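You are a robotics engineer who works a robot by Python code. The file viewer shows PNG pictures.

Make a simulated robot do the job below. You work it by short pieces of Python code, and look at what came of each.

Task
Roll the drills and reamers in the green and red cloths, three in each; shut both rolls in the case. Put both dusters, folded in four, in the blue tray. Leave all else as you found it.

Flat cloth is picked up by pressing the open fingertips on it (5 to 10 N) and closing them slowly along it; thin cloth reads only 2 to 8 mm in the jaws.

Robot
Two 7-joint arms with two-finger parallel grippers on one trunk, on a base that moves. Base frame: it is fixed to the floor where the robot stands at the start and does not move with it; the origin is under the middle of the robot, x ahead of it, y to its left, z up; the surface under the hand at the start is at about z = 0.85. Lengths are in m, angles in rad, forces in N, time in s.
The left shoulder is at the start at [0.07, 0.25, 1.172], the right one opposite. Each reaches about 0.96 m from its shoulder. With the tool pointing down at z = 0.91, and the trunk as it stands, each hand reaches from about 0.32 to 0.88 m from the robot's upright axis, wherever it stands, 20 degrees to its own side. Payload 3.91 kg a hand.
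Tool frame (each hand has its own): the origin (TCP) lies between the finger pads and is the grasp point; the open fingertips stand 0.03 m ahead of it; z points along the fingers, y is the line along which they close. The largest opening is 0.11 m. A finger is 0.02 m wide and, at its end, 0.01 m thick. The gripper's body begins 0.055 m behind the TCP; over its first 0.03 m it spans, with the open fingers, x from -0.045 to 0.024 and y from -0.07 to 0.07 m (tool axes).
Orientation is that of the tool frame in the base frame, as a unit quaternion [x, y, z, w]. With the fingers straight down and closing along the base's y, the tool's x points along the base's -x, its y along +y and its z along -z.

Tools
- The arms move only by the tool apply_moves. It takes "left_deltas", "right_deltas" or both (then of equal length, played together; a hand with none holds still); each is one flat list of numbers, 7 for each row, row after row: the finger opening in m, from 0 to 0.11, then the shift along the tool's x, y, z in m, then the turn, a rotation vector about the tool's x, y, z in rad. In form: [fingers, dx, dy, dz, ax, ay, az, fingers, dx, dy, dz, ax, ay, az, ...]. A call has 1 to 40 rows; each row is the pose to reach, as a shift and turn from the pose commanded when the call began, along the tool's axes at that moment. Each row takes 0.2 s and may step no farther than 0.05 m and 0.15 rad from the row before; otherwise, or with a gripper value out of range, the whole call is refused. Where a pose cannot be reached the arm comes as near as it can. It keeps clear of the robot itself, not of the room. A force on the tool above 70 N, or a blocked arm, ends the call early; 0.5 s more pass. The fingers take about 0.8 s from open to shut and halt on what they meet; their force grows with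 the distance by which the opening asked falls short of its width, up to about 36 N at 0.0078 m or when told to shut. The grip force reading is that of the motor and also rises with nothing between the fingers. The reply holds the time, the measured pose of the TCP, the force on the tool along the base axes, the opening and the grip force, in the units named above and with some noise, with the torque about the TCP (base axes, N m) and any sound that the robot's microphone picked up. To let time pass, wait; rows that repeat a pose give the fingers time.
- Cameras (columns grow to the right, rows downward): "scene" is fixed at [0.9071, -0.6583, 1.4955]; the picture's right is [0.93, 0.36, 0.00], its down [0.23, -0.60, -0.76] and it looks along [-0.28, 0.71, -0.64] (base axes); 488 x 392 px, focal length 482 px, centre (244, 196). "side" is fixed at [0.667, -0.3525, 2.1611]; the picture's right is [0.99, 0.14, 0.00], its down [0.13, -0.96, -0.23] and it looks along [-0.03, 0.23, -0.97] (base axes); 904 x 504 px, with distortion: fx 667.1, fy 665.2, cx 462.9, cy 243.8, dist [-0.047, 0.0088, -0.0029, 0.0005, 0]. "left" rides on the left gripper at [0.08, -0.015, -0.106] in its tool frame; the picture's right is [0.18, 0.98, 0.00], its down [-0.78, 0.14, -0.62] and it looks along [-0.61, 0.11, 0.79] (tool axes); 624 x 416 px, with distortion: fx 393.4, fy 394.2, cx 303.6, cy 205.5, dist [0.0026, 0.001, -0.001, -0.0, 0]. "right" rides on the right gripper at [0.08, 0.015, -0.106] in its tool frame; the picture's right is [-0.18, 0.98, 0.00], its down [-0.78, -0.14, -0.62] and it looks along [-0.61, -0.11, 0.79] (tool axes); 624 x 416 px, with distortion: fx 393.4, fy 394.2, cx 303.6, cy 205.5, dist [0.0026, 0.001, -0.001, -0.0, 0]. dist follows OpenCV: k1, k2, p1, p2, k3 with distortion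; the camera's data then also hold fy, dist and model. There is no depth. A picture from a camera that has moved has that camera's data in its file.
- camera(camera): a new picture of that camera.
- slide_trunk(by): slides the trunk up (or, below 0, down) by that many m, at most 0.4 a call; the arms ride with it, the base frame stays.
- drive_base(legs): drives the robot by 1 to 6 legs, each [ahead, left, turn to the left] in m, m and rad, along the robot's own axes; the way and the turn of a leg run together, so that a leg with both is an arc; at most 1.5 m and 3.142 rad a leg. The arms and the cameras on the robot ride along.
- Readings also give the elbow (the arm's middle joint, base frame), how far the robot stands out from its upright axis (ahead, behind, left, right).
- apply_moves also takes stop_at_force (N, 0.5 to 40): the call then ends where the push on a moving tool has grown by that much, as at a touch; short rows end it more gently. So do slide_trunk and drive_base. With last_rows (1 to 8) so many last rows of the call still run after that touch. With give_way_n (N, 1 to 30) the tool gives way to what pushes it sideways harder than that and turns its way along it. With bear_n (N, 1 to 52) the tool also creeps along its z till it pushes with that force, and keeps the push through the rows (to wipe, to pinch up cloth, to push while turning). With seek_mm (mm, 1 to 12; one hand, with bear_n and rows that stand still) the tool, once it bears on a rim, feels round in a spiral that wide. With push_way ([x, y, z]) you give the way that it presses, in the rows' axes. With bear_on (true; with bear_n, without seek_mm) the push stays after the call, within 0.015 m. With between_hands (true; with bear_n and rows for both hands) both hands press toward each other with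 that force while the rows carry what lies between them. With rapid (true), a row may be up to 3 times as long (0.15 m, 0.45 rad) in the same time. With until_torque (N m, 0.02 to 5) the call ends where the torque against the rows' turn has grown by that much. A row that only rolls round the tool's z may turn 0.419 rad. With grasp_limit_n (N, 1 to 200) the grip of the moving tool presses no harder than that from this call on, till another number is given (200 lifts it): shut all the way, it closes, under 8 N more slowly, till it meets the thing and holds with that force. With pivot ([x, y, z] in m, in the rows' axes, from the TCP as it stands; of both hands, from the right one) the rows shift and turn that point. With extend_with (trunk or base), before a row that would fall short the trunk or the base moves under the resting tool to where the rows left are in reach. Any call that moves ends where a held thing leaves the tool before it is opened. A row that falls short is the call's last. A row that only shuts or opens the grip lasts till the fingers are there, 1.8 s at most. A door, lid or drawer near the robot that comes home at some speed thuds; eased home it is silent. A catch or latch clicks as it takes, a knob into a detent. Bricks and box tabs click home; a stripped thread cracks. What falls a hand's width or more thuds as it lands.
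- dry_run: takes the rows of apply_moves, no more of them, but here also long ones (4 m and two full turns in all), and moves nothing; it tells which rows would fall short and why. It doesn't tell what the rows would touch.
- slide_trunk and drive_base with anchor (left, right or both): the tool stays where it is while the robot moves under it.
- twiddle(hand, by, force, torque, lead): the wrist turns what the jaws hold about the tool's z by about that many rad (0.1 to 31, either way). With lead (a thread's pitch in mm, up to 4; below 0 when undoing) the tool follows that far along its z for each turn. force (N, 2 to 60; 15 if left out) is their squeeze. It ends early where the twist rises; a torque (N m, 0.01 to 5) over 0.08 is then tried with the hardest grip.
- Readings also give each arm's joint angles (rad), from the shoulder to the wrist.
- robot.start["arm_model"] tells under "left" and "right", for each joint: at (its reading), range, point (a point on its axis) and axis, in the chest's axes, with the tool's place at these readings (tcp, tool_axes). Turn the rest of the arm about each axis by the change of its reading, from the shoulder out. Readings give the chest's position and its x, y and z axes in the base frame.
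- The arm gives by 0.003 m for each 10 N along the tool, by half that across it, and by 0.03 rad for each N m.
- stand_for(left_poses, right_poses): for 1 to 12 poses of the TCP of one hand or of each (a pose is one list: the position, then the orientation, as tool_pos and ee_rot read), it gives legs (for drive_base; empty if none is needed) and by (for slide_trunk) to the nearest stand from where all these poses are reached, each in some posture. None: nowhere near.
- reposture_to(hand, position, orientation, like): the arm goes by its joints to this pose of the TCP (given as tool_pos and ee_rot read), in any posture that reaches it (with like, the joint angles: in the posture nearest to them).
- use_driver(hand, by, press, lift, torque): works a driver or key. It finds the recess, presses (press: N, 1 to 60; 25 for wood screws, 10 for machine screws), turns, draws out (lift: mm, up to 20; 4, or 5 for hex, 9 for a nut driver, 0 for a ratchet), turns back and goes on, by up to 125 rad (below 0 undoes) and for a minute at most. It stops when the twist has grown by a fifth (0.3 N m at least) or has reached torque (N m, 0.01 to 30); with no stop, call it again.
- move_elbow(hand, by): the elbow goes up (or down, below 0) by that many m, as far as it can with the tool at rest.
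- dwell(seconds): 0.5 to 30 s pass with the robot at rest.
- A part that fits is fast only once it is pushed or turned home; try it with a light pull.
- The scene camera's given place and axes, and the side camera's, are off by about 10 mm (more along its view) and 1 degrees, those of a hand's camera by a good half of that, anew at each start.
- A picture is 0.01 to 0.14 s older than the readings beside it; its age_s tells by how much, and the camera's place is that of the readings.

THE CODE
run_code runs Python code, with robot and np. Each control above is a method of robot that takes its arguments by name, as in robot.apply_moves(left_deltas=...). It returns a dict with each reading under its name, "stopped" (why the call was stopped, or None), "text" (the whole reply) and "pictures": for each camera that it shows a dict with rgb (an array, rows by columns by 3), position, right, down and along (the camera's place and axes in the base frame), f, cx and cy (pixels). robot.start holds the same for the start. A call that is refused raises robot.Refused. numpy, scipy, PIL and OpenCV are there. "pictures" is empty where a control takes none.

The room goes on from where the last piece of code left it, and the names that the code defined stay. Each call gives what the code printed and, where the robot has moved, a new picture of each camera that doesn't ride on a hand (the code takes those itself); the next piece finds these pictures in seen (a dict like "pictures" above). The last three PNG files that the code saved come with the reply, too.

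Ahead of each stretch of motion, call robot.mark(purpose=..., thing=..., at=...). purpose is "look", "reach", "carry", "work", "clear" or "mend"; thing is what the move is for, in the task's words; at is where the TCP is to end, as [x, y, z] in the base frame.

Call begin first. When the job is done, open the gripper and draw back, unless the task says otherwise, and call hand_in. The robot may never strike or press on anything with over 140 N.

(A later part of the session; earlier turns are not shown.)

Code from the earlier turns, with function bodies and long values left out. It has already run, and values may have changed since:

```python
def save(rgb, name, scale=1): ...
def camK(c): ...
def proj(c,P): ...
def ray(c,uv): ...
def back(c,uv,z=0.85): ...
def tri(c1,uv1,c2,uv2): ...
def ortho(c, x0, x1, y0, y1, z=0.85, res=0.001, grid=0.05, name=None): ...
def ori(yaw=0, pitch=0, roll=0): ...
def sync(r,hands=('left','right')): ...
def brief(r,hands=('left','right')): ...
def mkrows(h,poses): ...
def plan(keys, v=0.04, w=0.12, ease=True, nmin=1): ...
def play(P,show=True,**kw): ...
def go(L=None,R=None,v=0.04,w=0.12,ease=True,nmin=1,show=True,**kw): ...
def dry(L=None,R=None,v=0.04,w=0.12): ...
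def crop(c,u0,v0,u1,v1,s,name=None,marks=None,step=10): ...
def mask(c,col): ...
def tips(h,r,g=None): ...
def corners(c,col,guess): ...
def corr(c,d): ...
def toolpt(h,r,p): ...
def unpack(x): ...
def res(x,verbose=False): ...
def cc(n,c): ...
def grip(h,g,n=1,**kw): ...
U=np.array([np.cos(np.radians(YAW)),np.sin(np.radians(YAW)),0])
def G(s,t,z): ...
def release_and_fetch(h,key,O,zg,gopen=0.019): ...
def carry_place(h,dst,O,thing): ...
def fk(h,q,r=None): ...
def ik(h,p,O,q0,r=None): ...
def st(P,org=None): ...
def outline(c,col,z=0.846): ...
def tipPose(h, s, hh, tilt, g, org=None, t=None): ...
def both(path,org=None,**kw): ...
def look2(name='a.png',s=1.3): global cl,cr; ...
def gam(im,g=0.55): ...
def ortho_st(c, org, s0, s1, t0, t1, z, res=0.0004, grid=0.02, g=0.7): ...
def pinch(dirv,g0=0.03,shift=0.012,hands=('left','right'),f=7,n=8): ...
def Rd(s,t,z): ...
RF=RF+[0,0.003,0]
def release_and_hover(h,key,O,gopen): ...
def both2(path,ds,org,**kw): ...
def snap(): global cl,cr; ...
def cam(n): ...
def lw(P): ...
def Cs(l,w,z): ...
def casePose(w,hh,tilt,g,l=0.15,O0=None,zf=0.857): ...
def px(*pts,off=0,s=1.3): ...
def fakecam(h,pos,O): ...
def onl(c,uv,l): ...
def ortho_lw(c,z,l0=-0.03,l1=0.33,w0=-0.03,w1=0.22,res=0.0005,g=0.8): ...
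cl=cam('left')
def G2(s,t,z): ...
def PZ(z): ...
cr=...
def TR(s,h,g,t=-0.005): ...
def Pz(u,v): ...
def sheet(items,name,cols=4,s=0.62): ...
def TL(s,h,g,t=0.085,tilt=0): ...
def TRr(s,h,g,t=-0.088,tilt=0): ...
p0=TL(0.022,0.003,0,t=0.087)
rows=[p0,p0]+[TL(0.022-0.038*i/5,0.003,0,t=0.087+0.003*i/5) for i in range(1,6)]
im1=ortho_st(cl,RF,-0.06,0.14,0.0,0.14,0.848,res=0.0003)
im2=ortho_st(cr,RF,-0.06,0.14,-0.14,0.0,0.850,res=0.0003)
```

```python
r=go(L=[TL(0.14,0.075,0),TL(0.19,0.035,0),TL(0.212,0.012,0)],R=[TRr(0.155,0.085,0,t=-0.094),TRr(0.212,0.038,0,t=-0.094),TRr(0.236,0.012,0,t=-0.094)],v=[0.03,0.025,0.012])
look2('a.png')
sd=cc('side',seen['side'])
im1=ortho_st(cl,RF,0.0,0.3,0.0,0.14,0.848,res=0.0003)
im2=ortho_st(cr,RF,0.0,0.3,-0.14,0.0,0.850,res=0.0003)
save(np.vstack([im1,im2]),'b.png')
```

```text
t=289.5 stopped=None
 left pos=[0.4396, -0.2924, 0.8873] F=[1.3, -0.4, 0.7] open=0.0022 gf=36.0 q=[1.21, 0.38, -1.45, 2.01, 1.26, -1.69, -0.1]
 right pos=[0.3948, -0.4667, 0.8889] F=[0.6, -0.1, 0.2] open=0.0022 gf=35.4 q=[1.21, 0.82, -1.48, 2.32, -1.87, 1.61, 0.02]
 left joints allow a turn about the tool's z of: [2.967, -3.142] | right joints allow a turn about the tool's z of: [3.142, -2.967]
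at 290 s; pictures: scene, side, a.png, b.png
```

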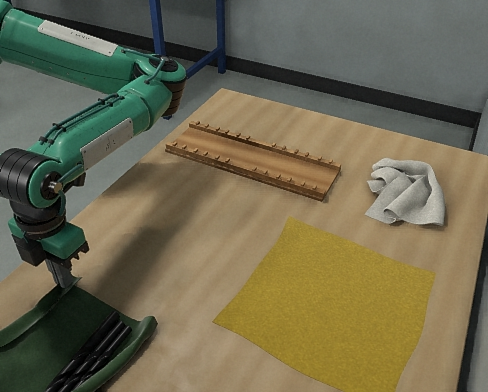

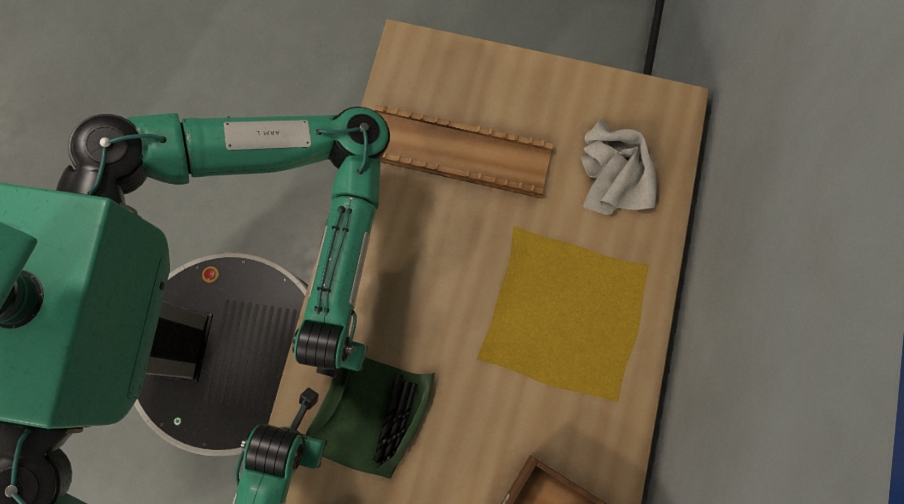

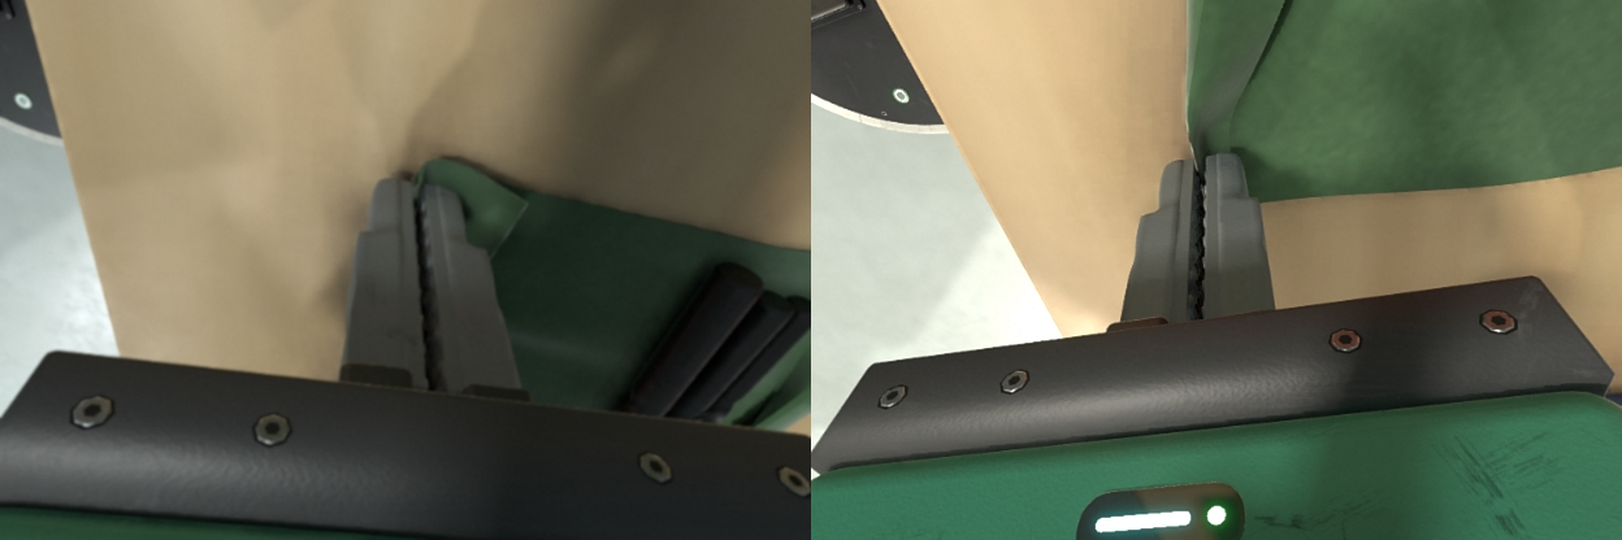

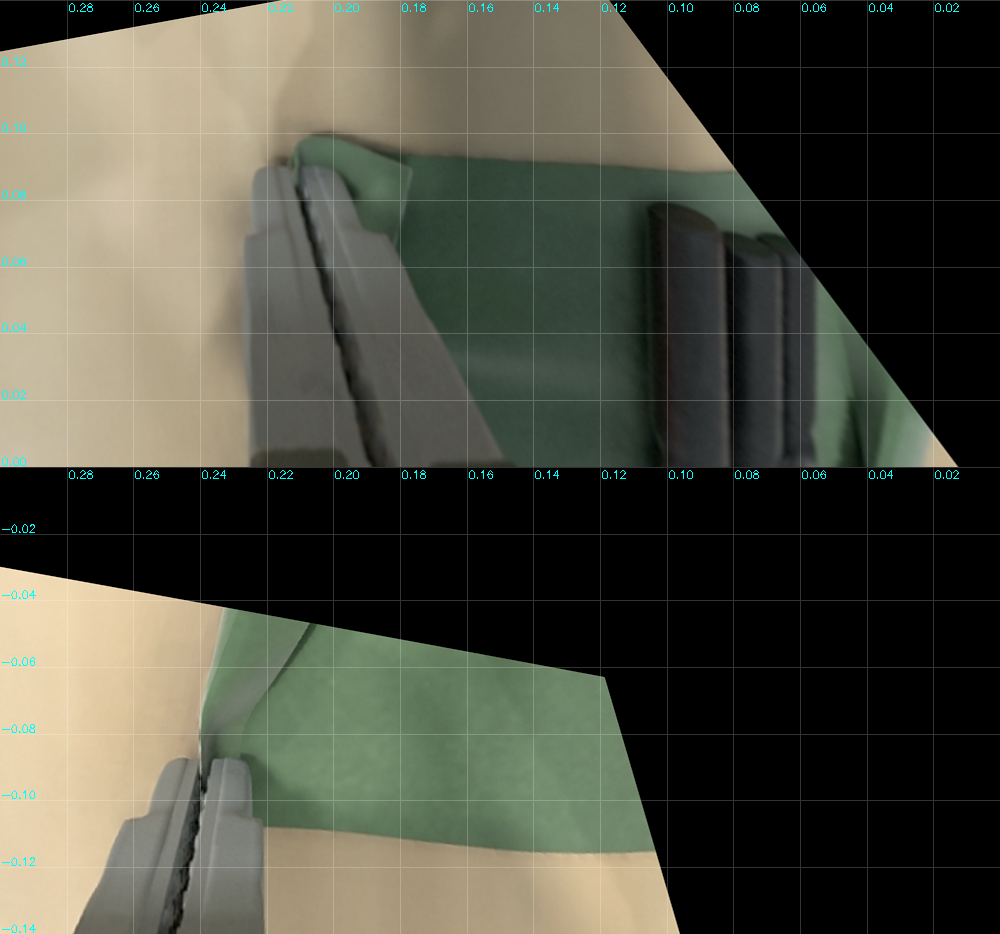

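```python
sd=cc('side',seen['side']); sc=cc('scene',seen['scene'])
im1=ortho_st(sd,RF,-0.02,0.26,-0.14,0.13,0.852,res=0.00035,g=0.5)
im2=ortho_st(sc,RF,-0.02,0.26,-0.14,0.13,0.852,res=0.00035,g=0.5)
save(np.hstack([im1,im2]),'a.png')
save(gam(np.asarray(sc['rgb'])[270:392,0:170],0.45),'b.png',7)
```

```text
at 290 s; pictures: a.png, b.png
```

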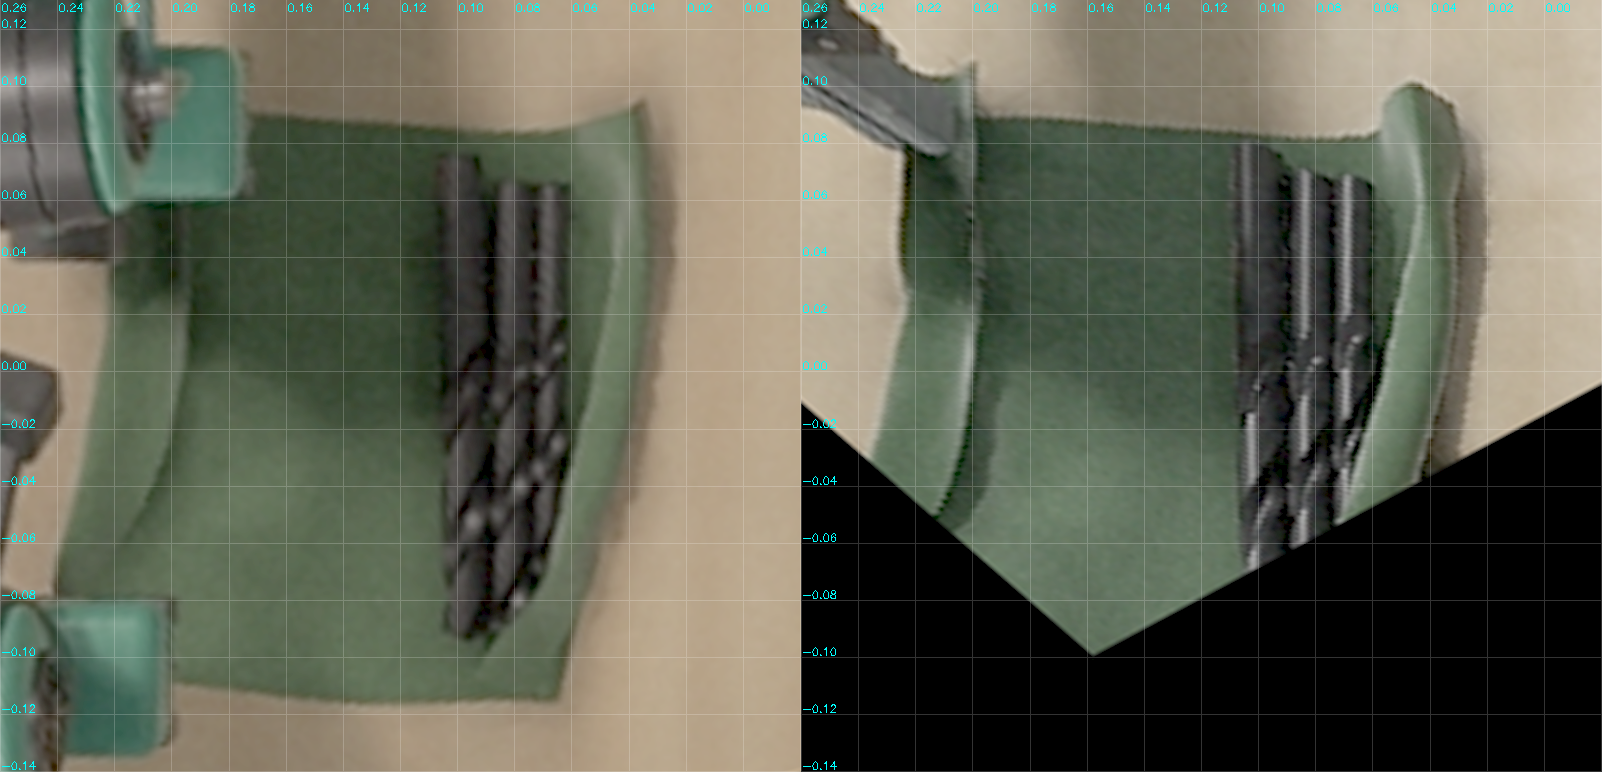

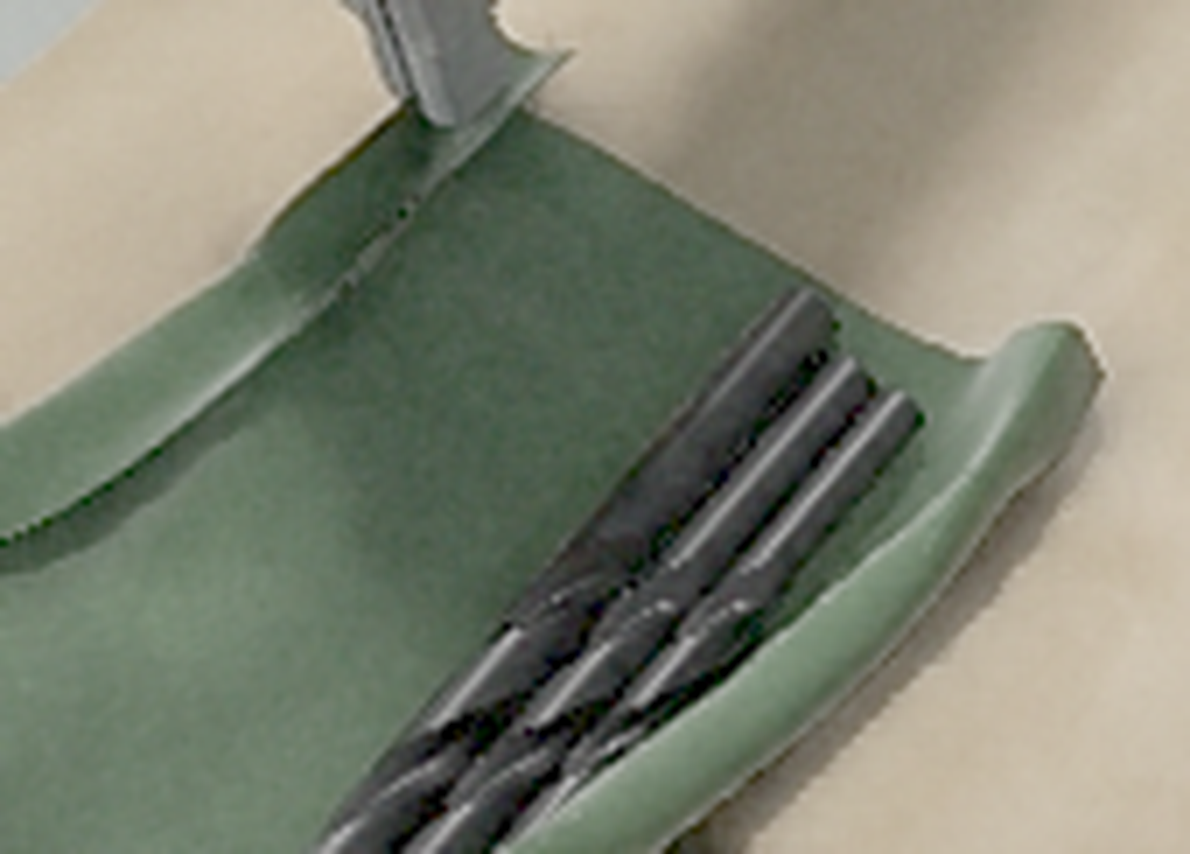

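```python
robot.mark(purpose='mend',thing='green cloth',at=list(TL(0.03,0.035,0,t=0.078)[0]))
r=go(L=[TL(0.216,0.011,0.016),TL(0.216,0.035,0.018),TL(0.17,0.06,0.012),TL(0.06,0.05,0.0,t=0.08),TL(0.025,0.036,0.0,t=0.078)],
     R=[TRr(0.240,0.011,0.016,t=-0.094),TRr(0.240,0.035,0.018,t=-0.094),TRr(0.19,0.06,0.012,t=-0.095),TRr(0.085,0.05,0.0,t=-0.097),TRr(0.05,0.036,0.0,t=-0.098)],v=[0.002,0.014,0.035,0.04,0.025])
look2('a.png')
sd=cc('side',seen['side']); sc=cc('scene',seen['scene'])
im1=ortho_st(cl,RF,-0.02,0.16,0.0,0.14,0.852,res=0.0003,g=0.55)
im2=ortho_st(cr,RF,-0.02,0.16,-0.14,0.0,0.854,res=0.0003,g=0.55)
im3=ortho_st(sd,RF,0.0,0.28,-0.14,0.14,0.85,res=0.0003,g=0.55)
a=np.vstack([im1,im2]); n=min(len(a),len(im3))
save(np.hstack([a[:n],im3[:n]]),'b.png')
```

```text
t=292.8 stopped=None
 left pos=[0.6241, -0.3212, 0.9096] F=[0.6, 0.0, -0.1] open=0.0000 gf=27.6 q=[1.32, 0.21, -1.39, 1.4, 1.31, -1.65, -0.53]
 right pos=[0.5793, -0.4921, 0.9121] F=[-0.2, 0.1, 0.1] open=0.0000 gf=28.2 q=[1.31, 0.72, -1.4, 1.79, -1.77, 1.61, -0.41]
 left joints allow a turn about the tool's z of: [2.443, -3.665] | right joints allow a turn about the tool's z of: [3.491, -2.618]
at 293 s; pictures: scene, side, a.png, b.png
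```

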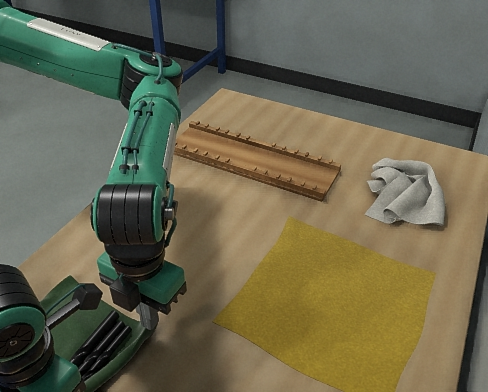

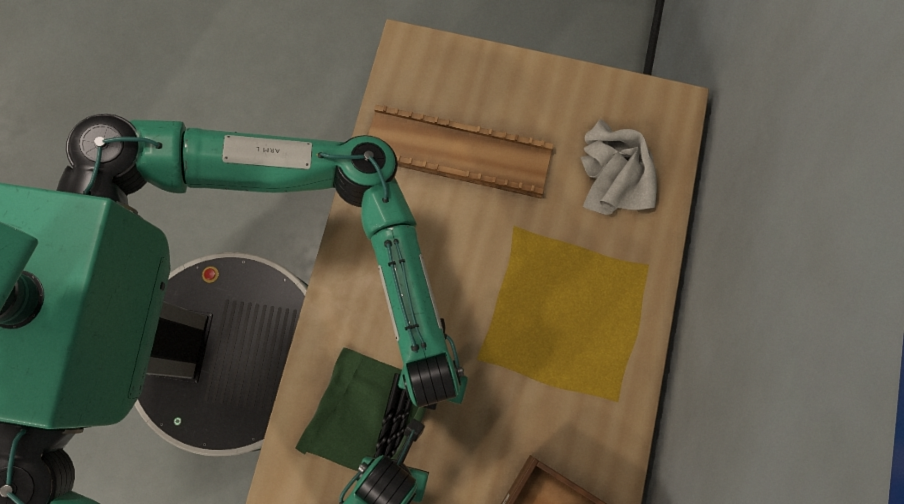

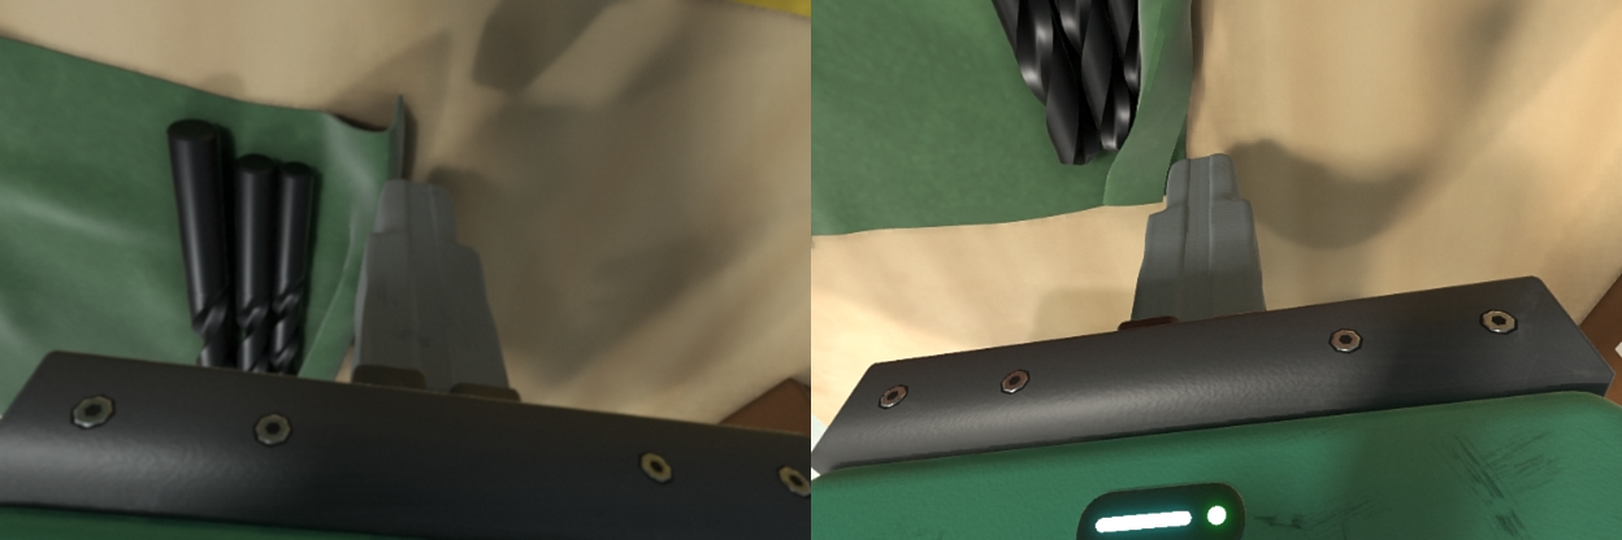

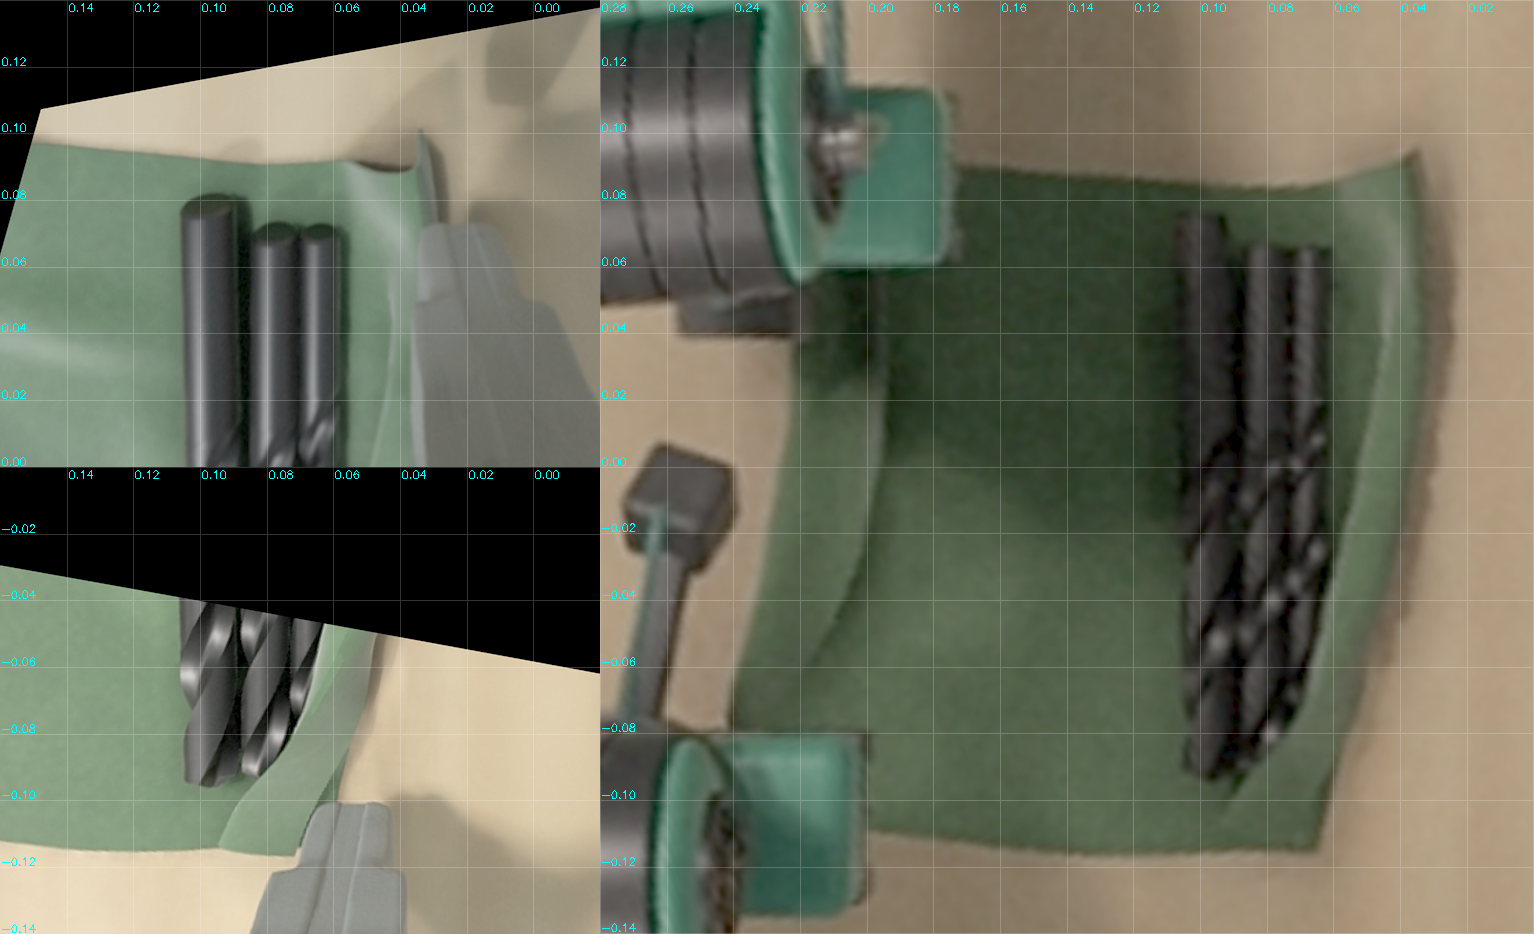

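```python
robot.mark(purpose='reach',thing='green cloth',at=list(TL(0.044,0.003,0,t=0.086)[0]))
r=go(L=[TL(0.036,0.037,0.03,t=0.084),TL(0.044,0.03,0.04,t=0.086),TL(0.044,0.003,0.04,t=0.086)],
     R=[TRr(0.068,0.036,0.036,t=-0.107),TRr(0.081,0.024,0.046,t=-0.111),TRr(0.081,0.002,0.046,t=-0.111)],v=[0.008,0.008,0.01])
ims=[]; look2('a.png')
r=go(R=[TRr(0.05,0.002,0.042,t=-0.110),TRr(0.029,0.002,0.036,t=-0.104)],v=0.01)
look2('b.png')
im1=ortho_st(cl,RF,-0.02,0.16,0.0,0.14,0.852,res=0.0003,g=0.55)
im2=ortho_st(cr,RF,-0.02,0.16,-0.14,0.0,0.852,res=0.0003,g=0.55)
sd=cc('side',robot.camera(camera='side')['pictures']['side'])
im3=ortho_st(sd,RF,0.0,0.28,-0.14,0.14,0.85,res=0.0003,g=0.55)
a=np.vstack([im1,im2]); n=min(len(a),len(im3))
save(np.hstack([a[:n],im3[:n]]),'c.png')
```

```text
t=295.0 stopped=None
 left pos=[0.6066, -0.3104, 0.8765] F=[0.4, -0.4, 0.2] open=0.0400 gf=0.1 q=[1.28, 0.25, -1.43, 1.46, 1.29, -1.61, -0.5]
 right pos=[0.5469, -0.502, 0.879] F=[0.5, 0.0, 1.7] open=0.0462 gf=0.1 q=[1.24, 0.78, -1.42, 1.88, -1.82, 1.56, -0.37]
 left joints allow a turn about the tool's z of: [2.443, -3.665] | right joints allow a turn about the tool's z of: [3.491, -2.618]
t=296.7 stopped=None
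 right pos=[0.5991, -0.5008, 0.8787] F=[-1.6, -0.1, 2.6] open=0.0374 gf=0.5 q=[1.26, 0.7, -1.41, 1.7, -1.81, 1.56, -0.48]
 right joints allow a turn about the tool's z of: [3.491, -2.443]
at 297 s; pictures: scene, side, a.png, b.png, c.png
```

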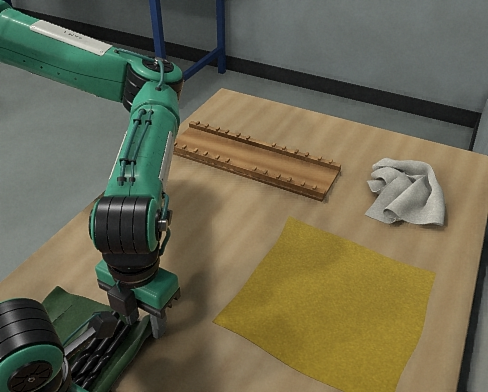

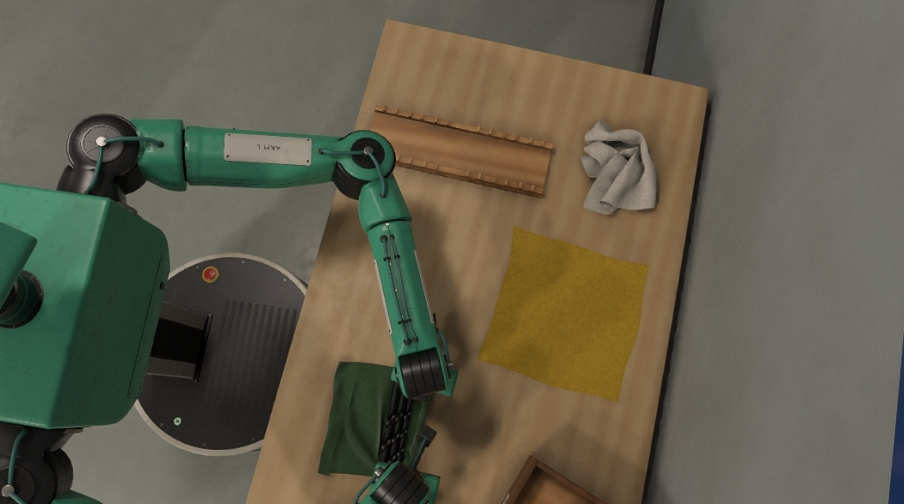

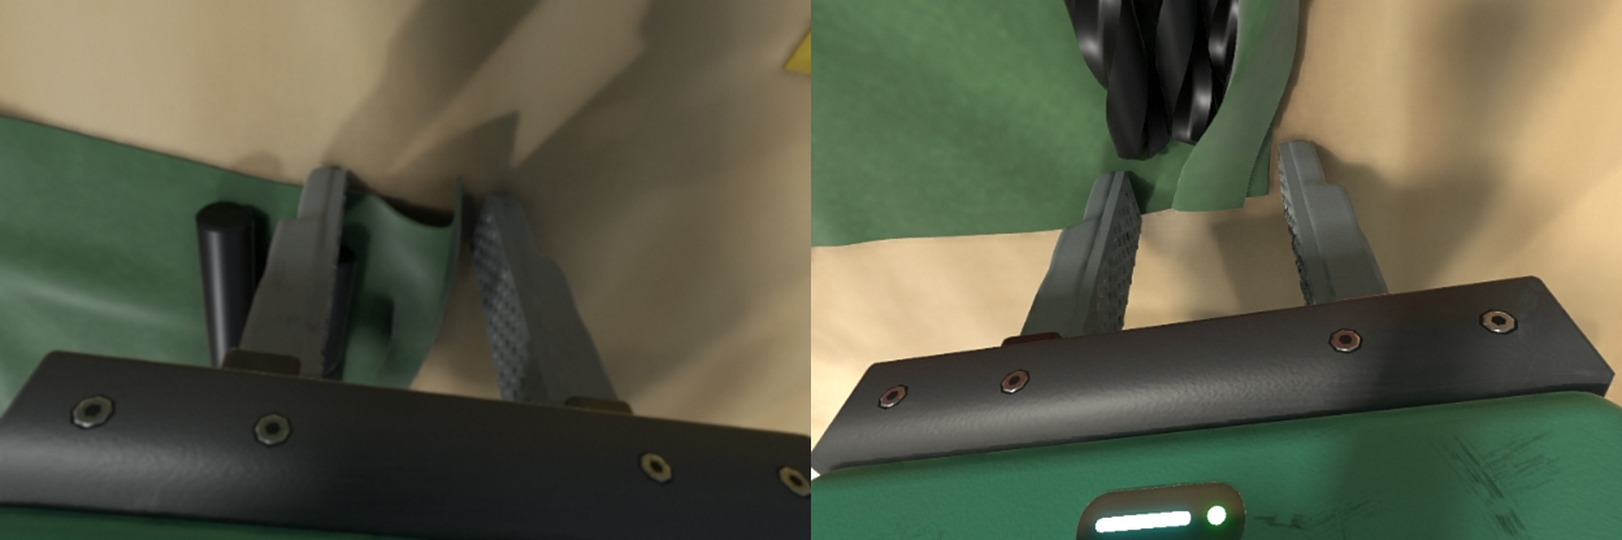

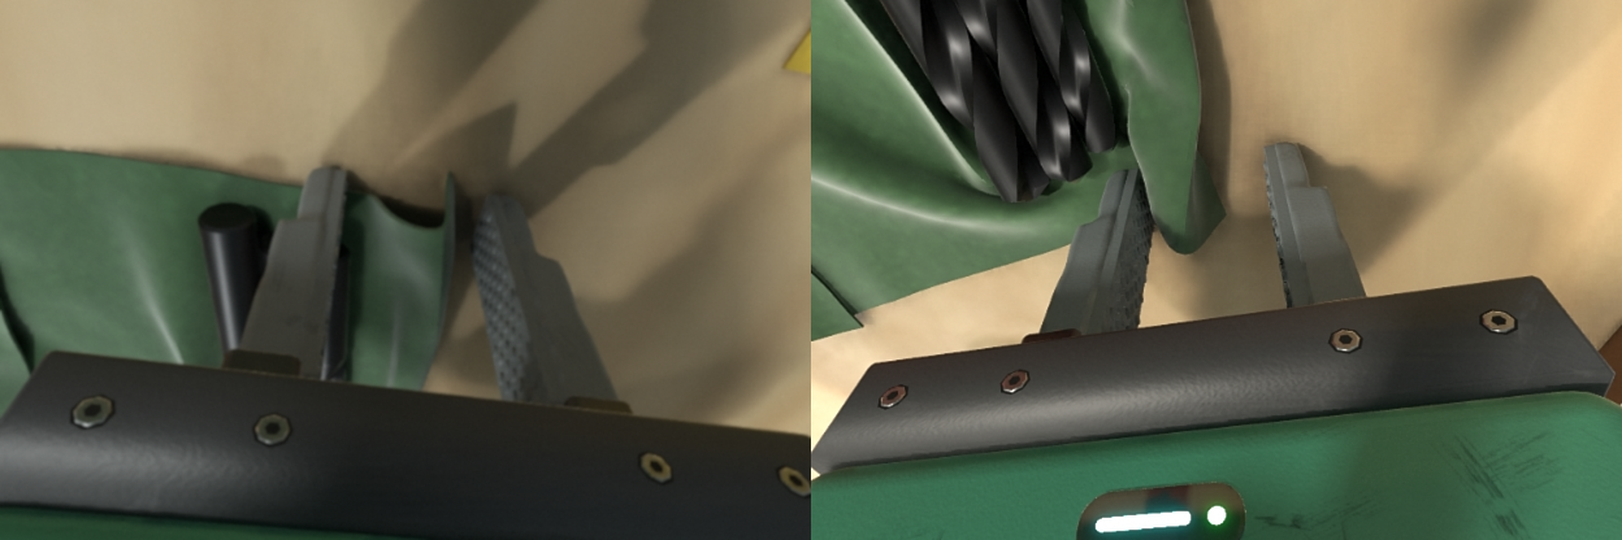

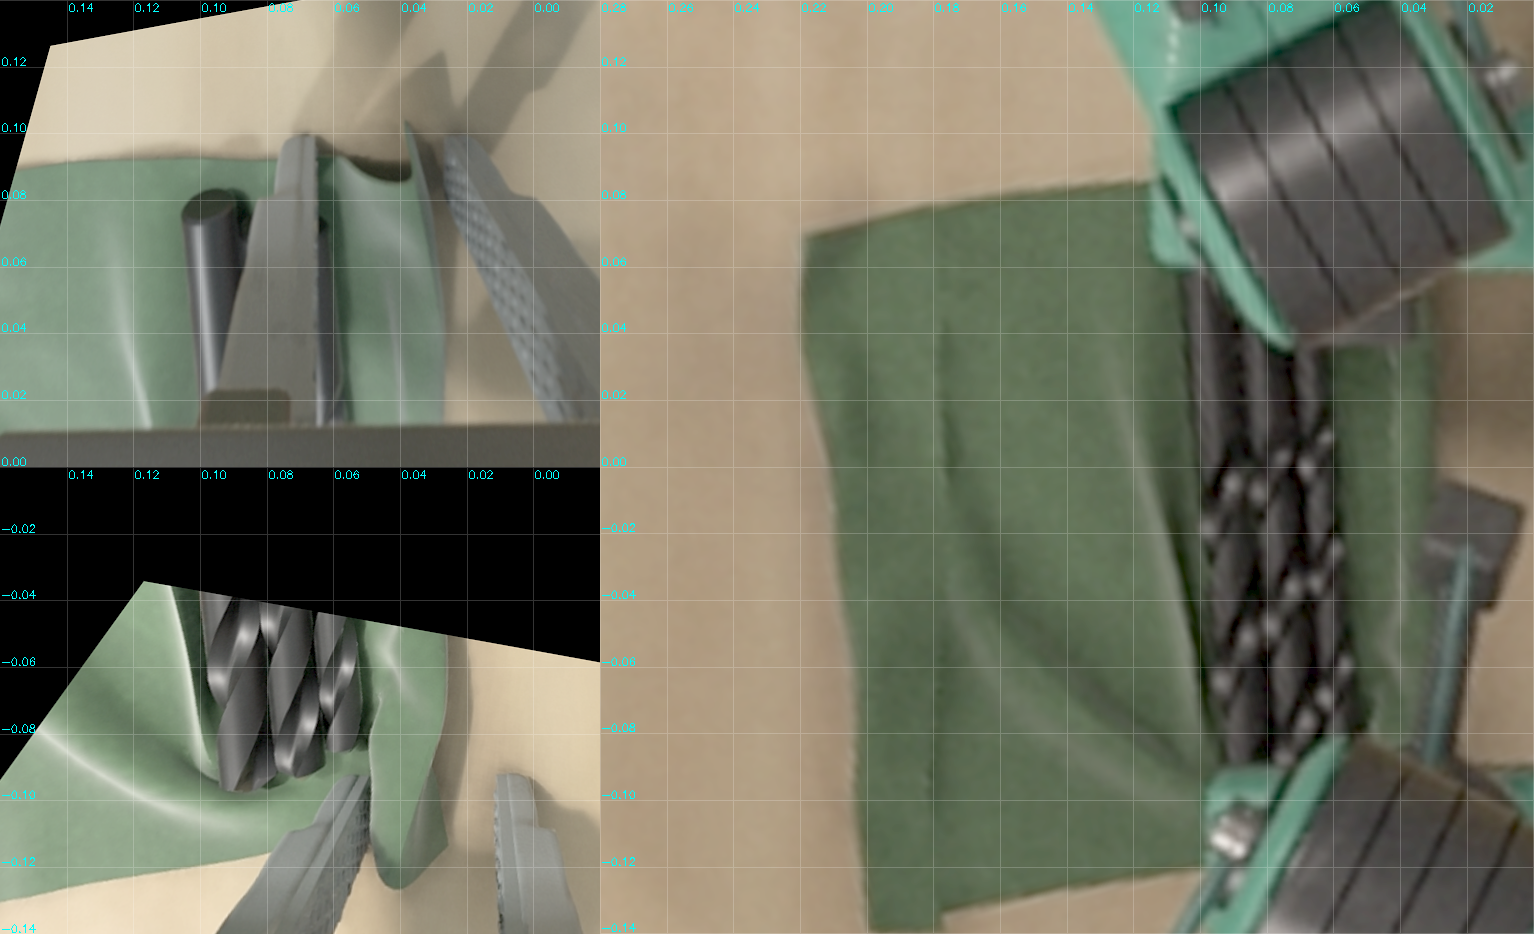

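```python
save(gam(np.asarray(cr['rgb'])[0:220,190:400],0.7),'a.png',5)
sc=cc('scene',seen['scene'])
save(gam(np.asarray(sc['rgb'])[290:392,60:200],0.45),'b.png',7)
save(gam(np.asarray(cl['rgb'])[110:300,200:420],0.6),'c.png',5)
```

```text
at 297 s; pictures: a.png, b.png, c.png
```

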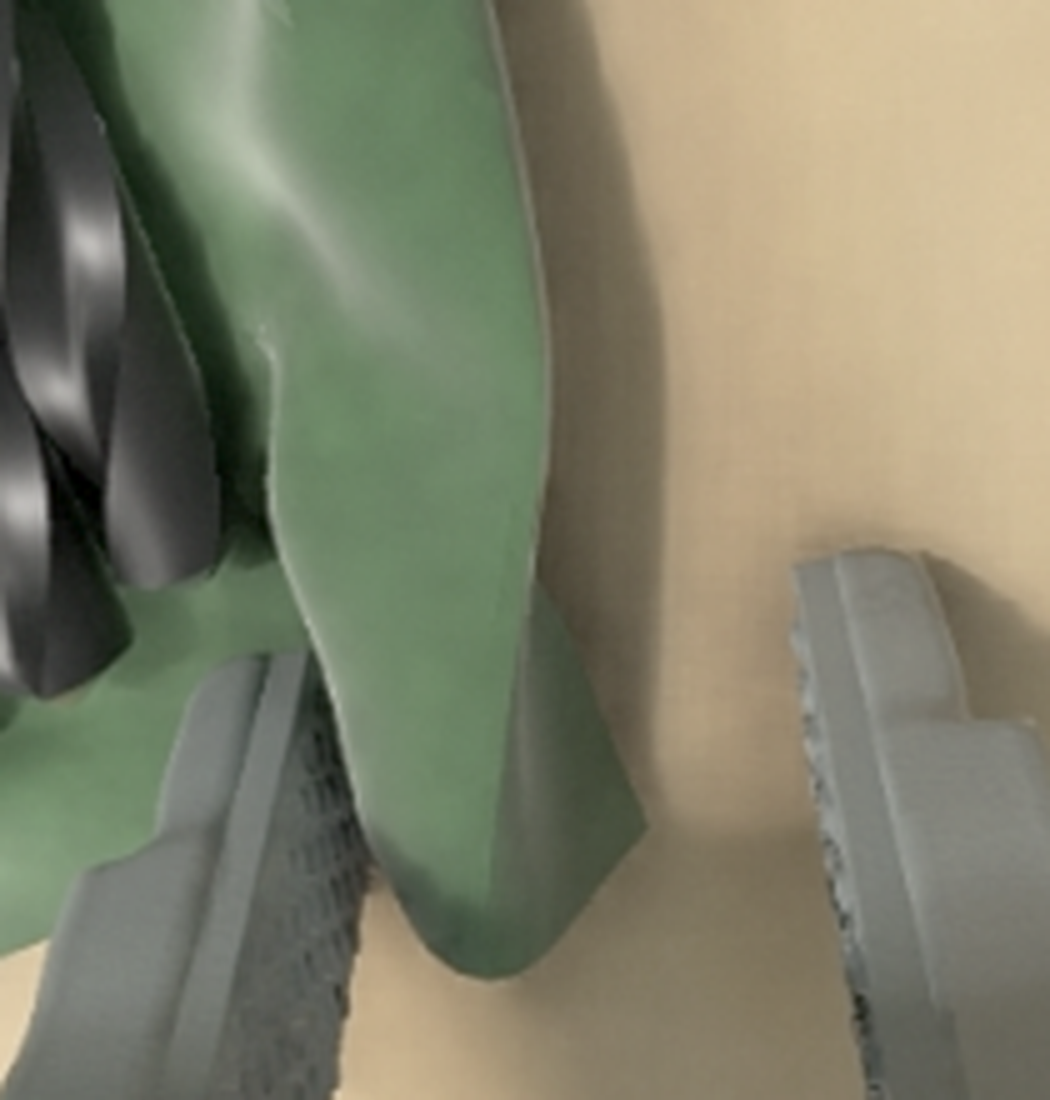

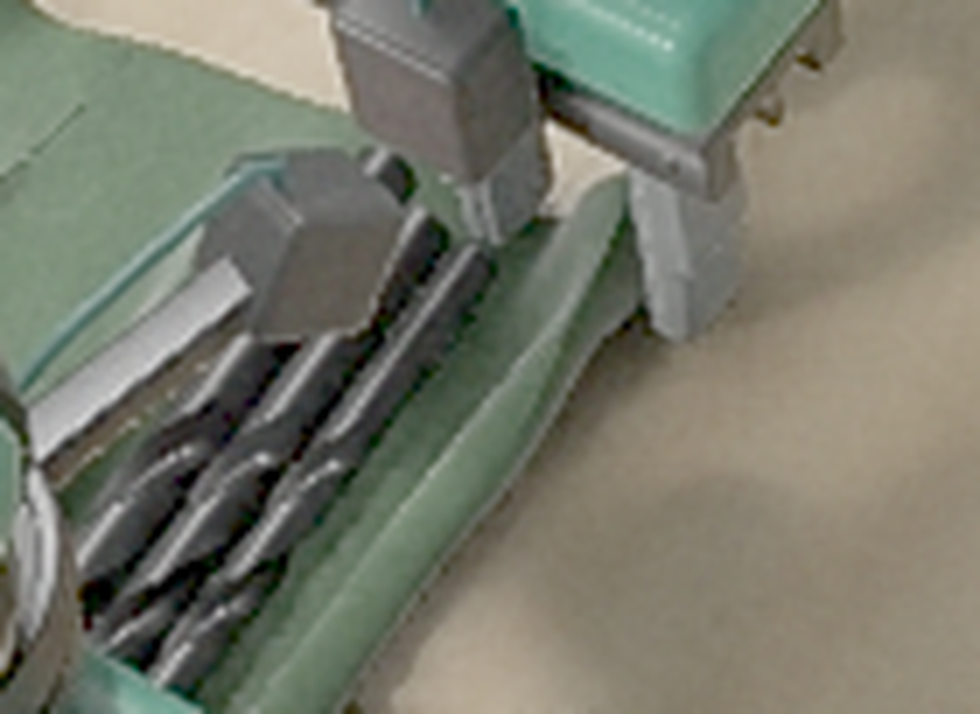

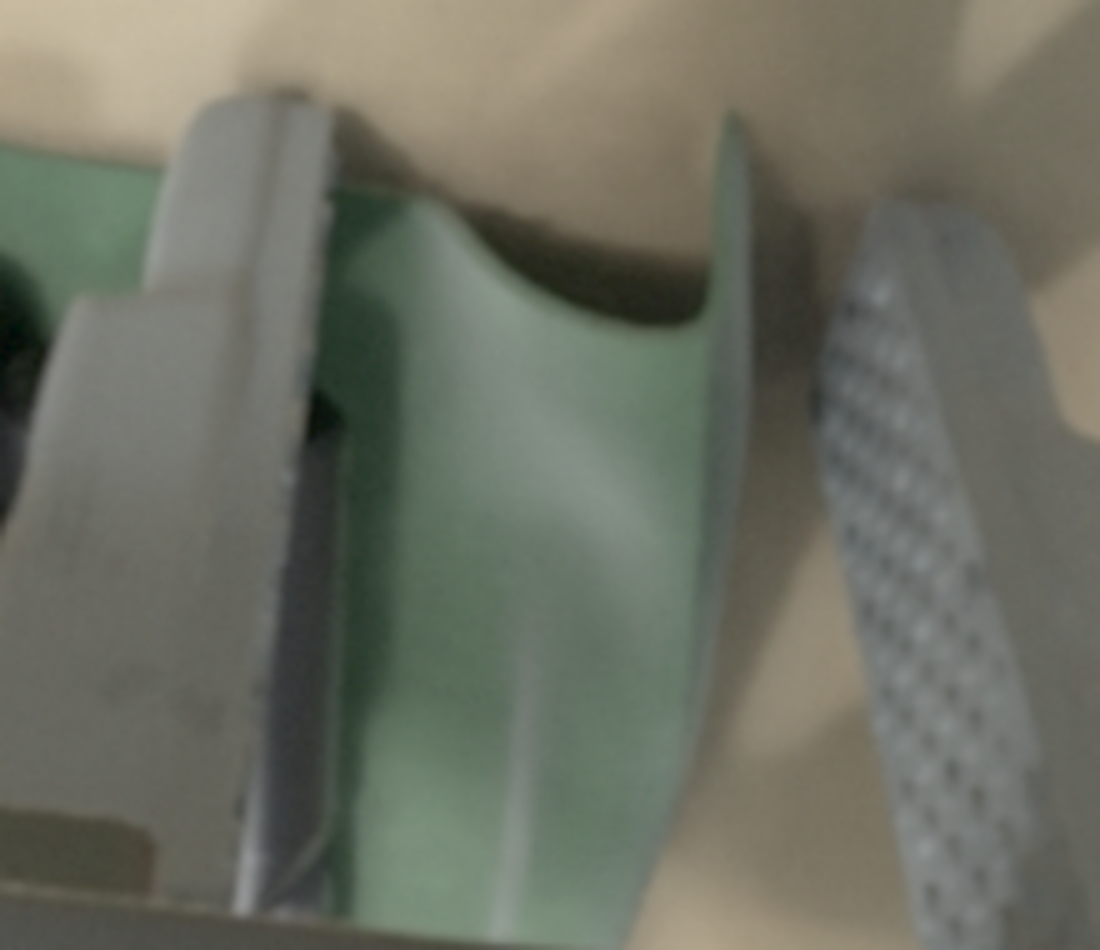

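```python
robot.mark(purpose='work',thing='green cloth',at=list(TL(0.125,0.02,0,t=0.086)[0]))
n=6
Lr=[TL(0.044,0.003,0.04*max(0,1-i/n),t=0.086-0.001*min(1,i/n)) for i in range(1,n+2)]
Rr=[TRr(0.029+0.010*min(1,i/n),0.003,0.036*max(0,1-i/n),t=-0.104) for i in range(1,n+2)]
r=play({'left':Lr,'right':Rr})
ims=[]; snap()
r=go(L=[TL(0.046,0.018,0,t=0.086),TL(0.06,0.032,0,t=0.086)],R=[TRr(0.04,0.018,0,t=-0.104),TRr(0.054,0.032,0,t=-0.104)],v=0.008)
look2('a.png')
```

```text
t=298.3 stopped=None
 left pos=[0.6055, -0.3116, 0.876] F=[0.1, -0.3, -0.3] open=0.0024 gf=35.7 q=[1.28, 0.25, -1.43, 1.46, 1.28, -1.61, -0.5]
 right pos=[0.5895, -0.5, 0.8796] F=[0.2, -0.2, 0.6] open=0.0031 gf=36.0 q=[1.26, 0.72, -1.41, 1.74, -1.81, 1.56, -0.46]
 left joints allow a turn about the tool's z of: [2.443, -3.665] | right joints allow a turn about the tool's z of: [3.491, -2.443]
t=300.0 stopped=None
 left pos=[0.5908, -0.3087, 0.9052] F=[0.2, -0.5, -0.3] open=0.0024 gf=35.8 q=[1.3, 0.27, -1.4, 1.54, 1.31, -1.66, -0.45]
 right pos=[0.5748, -0.4987, 0.908] F=[-0.2, 0.1, -0.8] open=0.0031 gf=35.7 q=[1.31, 0.74, -1.41, 1.81, -1.76, 1.59, -0.41]
 left joints allow a turn about the tool's z of: [2.443, -3.665] | right joints allow a turn about the tool's z of: [3.491, -2.618]
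at 300 s; pictures: scene, side, a.png
```

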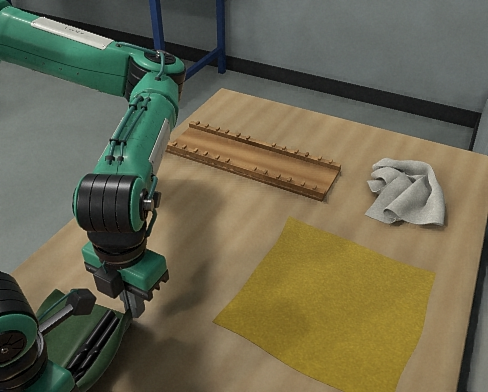

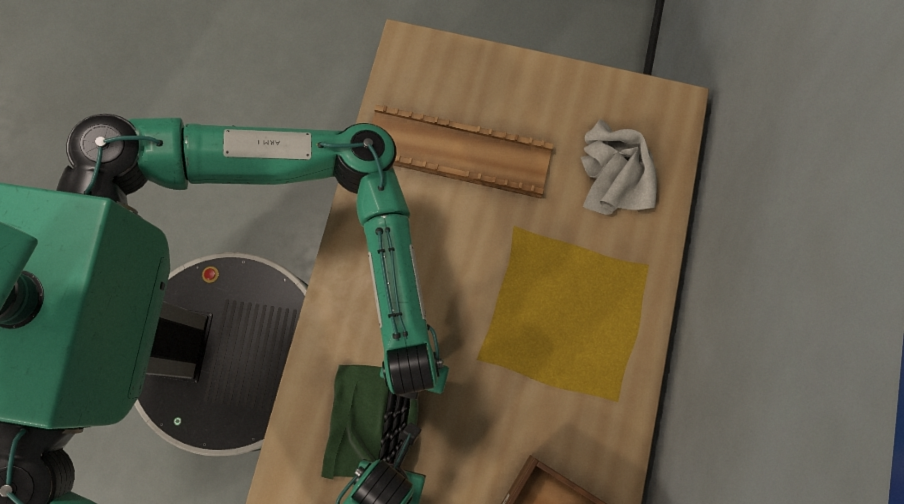

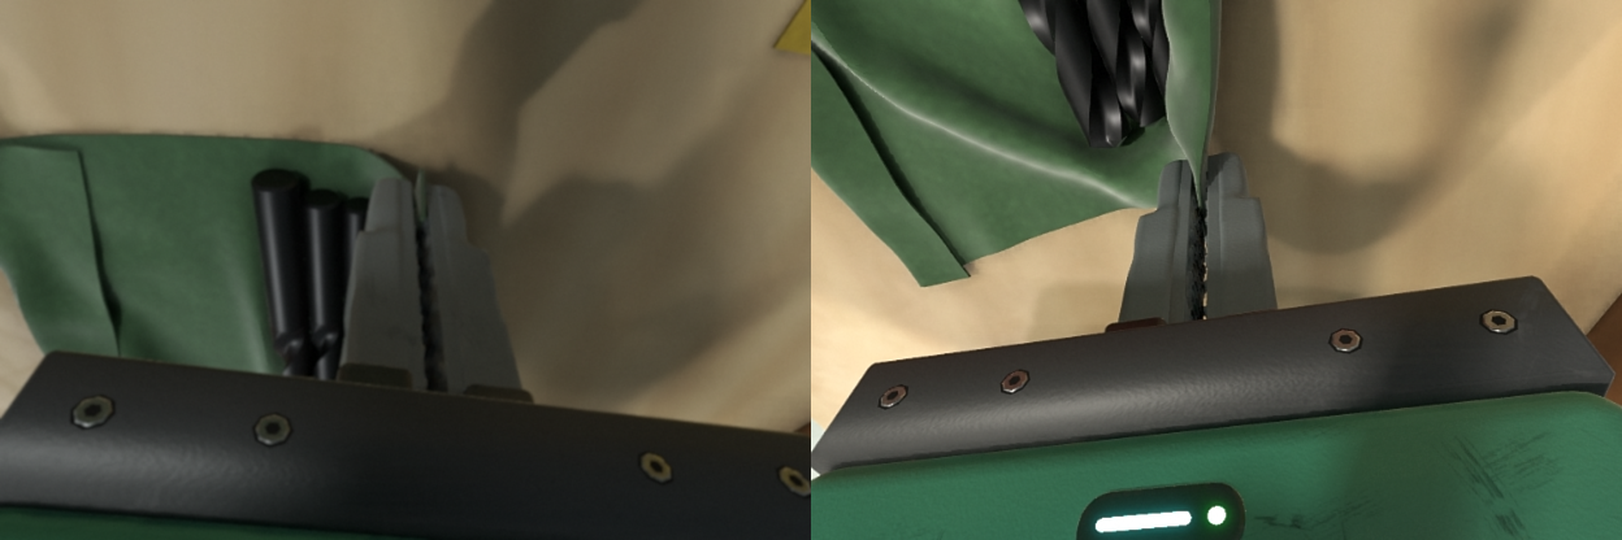

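```python
r=go(L=[TL(0.085,0.028,0,t=0.087),TL(0.11,0.024,0,t=0.087),TL(0.128,0.023,0,t=0.087)],R=[TRr(0.078,0.028,0,t=-0.104),TRr(0.102,0.023,0,t=-0.104),TRr(0.12,0.022,0,t=-0.104)],v=0.008)
look2('a.png')
sd=cc('side',robot.camera(camera='side')['pictures']['side']); sc=cc('scene',robot.camera(camera='scene')['pictures']['scene'])
im1=ortho_st(cl,RF,0.04,0.24,0.0,0.14,0.855,res=0.0003,g=0.55)
im2=ortho_st(cr,RF,0.04,0.24,-0.14,0.0,0.857,res=0.0003,g=0.55)
im3=ortho_st(sd,RF,0.0,0.28,-0.14,0.14,0.855,res=0.0003,g=0.55)
a=np.vstack([im1,im2]); n=min(len(a),len(im3))
save(np.hstack([a[:n],im3[:n]]),'b.png')
save(gam(np.asarray(sc['rgb'])[270:392,0:170],0.45),'c.png',7)
```

```text
t=302.6 stopped=None
 left pos=[0.5227, -0.2995, 0.8974] F=[0.4, -0.5, 0.0] open=0.0024 gf=36.0 q=[1.27, 0.34, -1.43, 1.77, 1.3, -1.66, -0.29]
 right pos=[0.5095, -0.4907, 0.8987] F=[0.2, -0.4, 0.8] open=0.0031 gf=35.8 q=[1.26, 0.8, -1.42, 2.01, -1.79, 1.59, -0.27]
 left joints allow a turn about the tool's z of: [2.618, -3.316] | right joints allow a turn about the tool's z of: [3.316, -2.618]
at 303 s; pictures: scene, side, a.png, b.png, c.png
```

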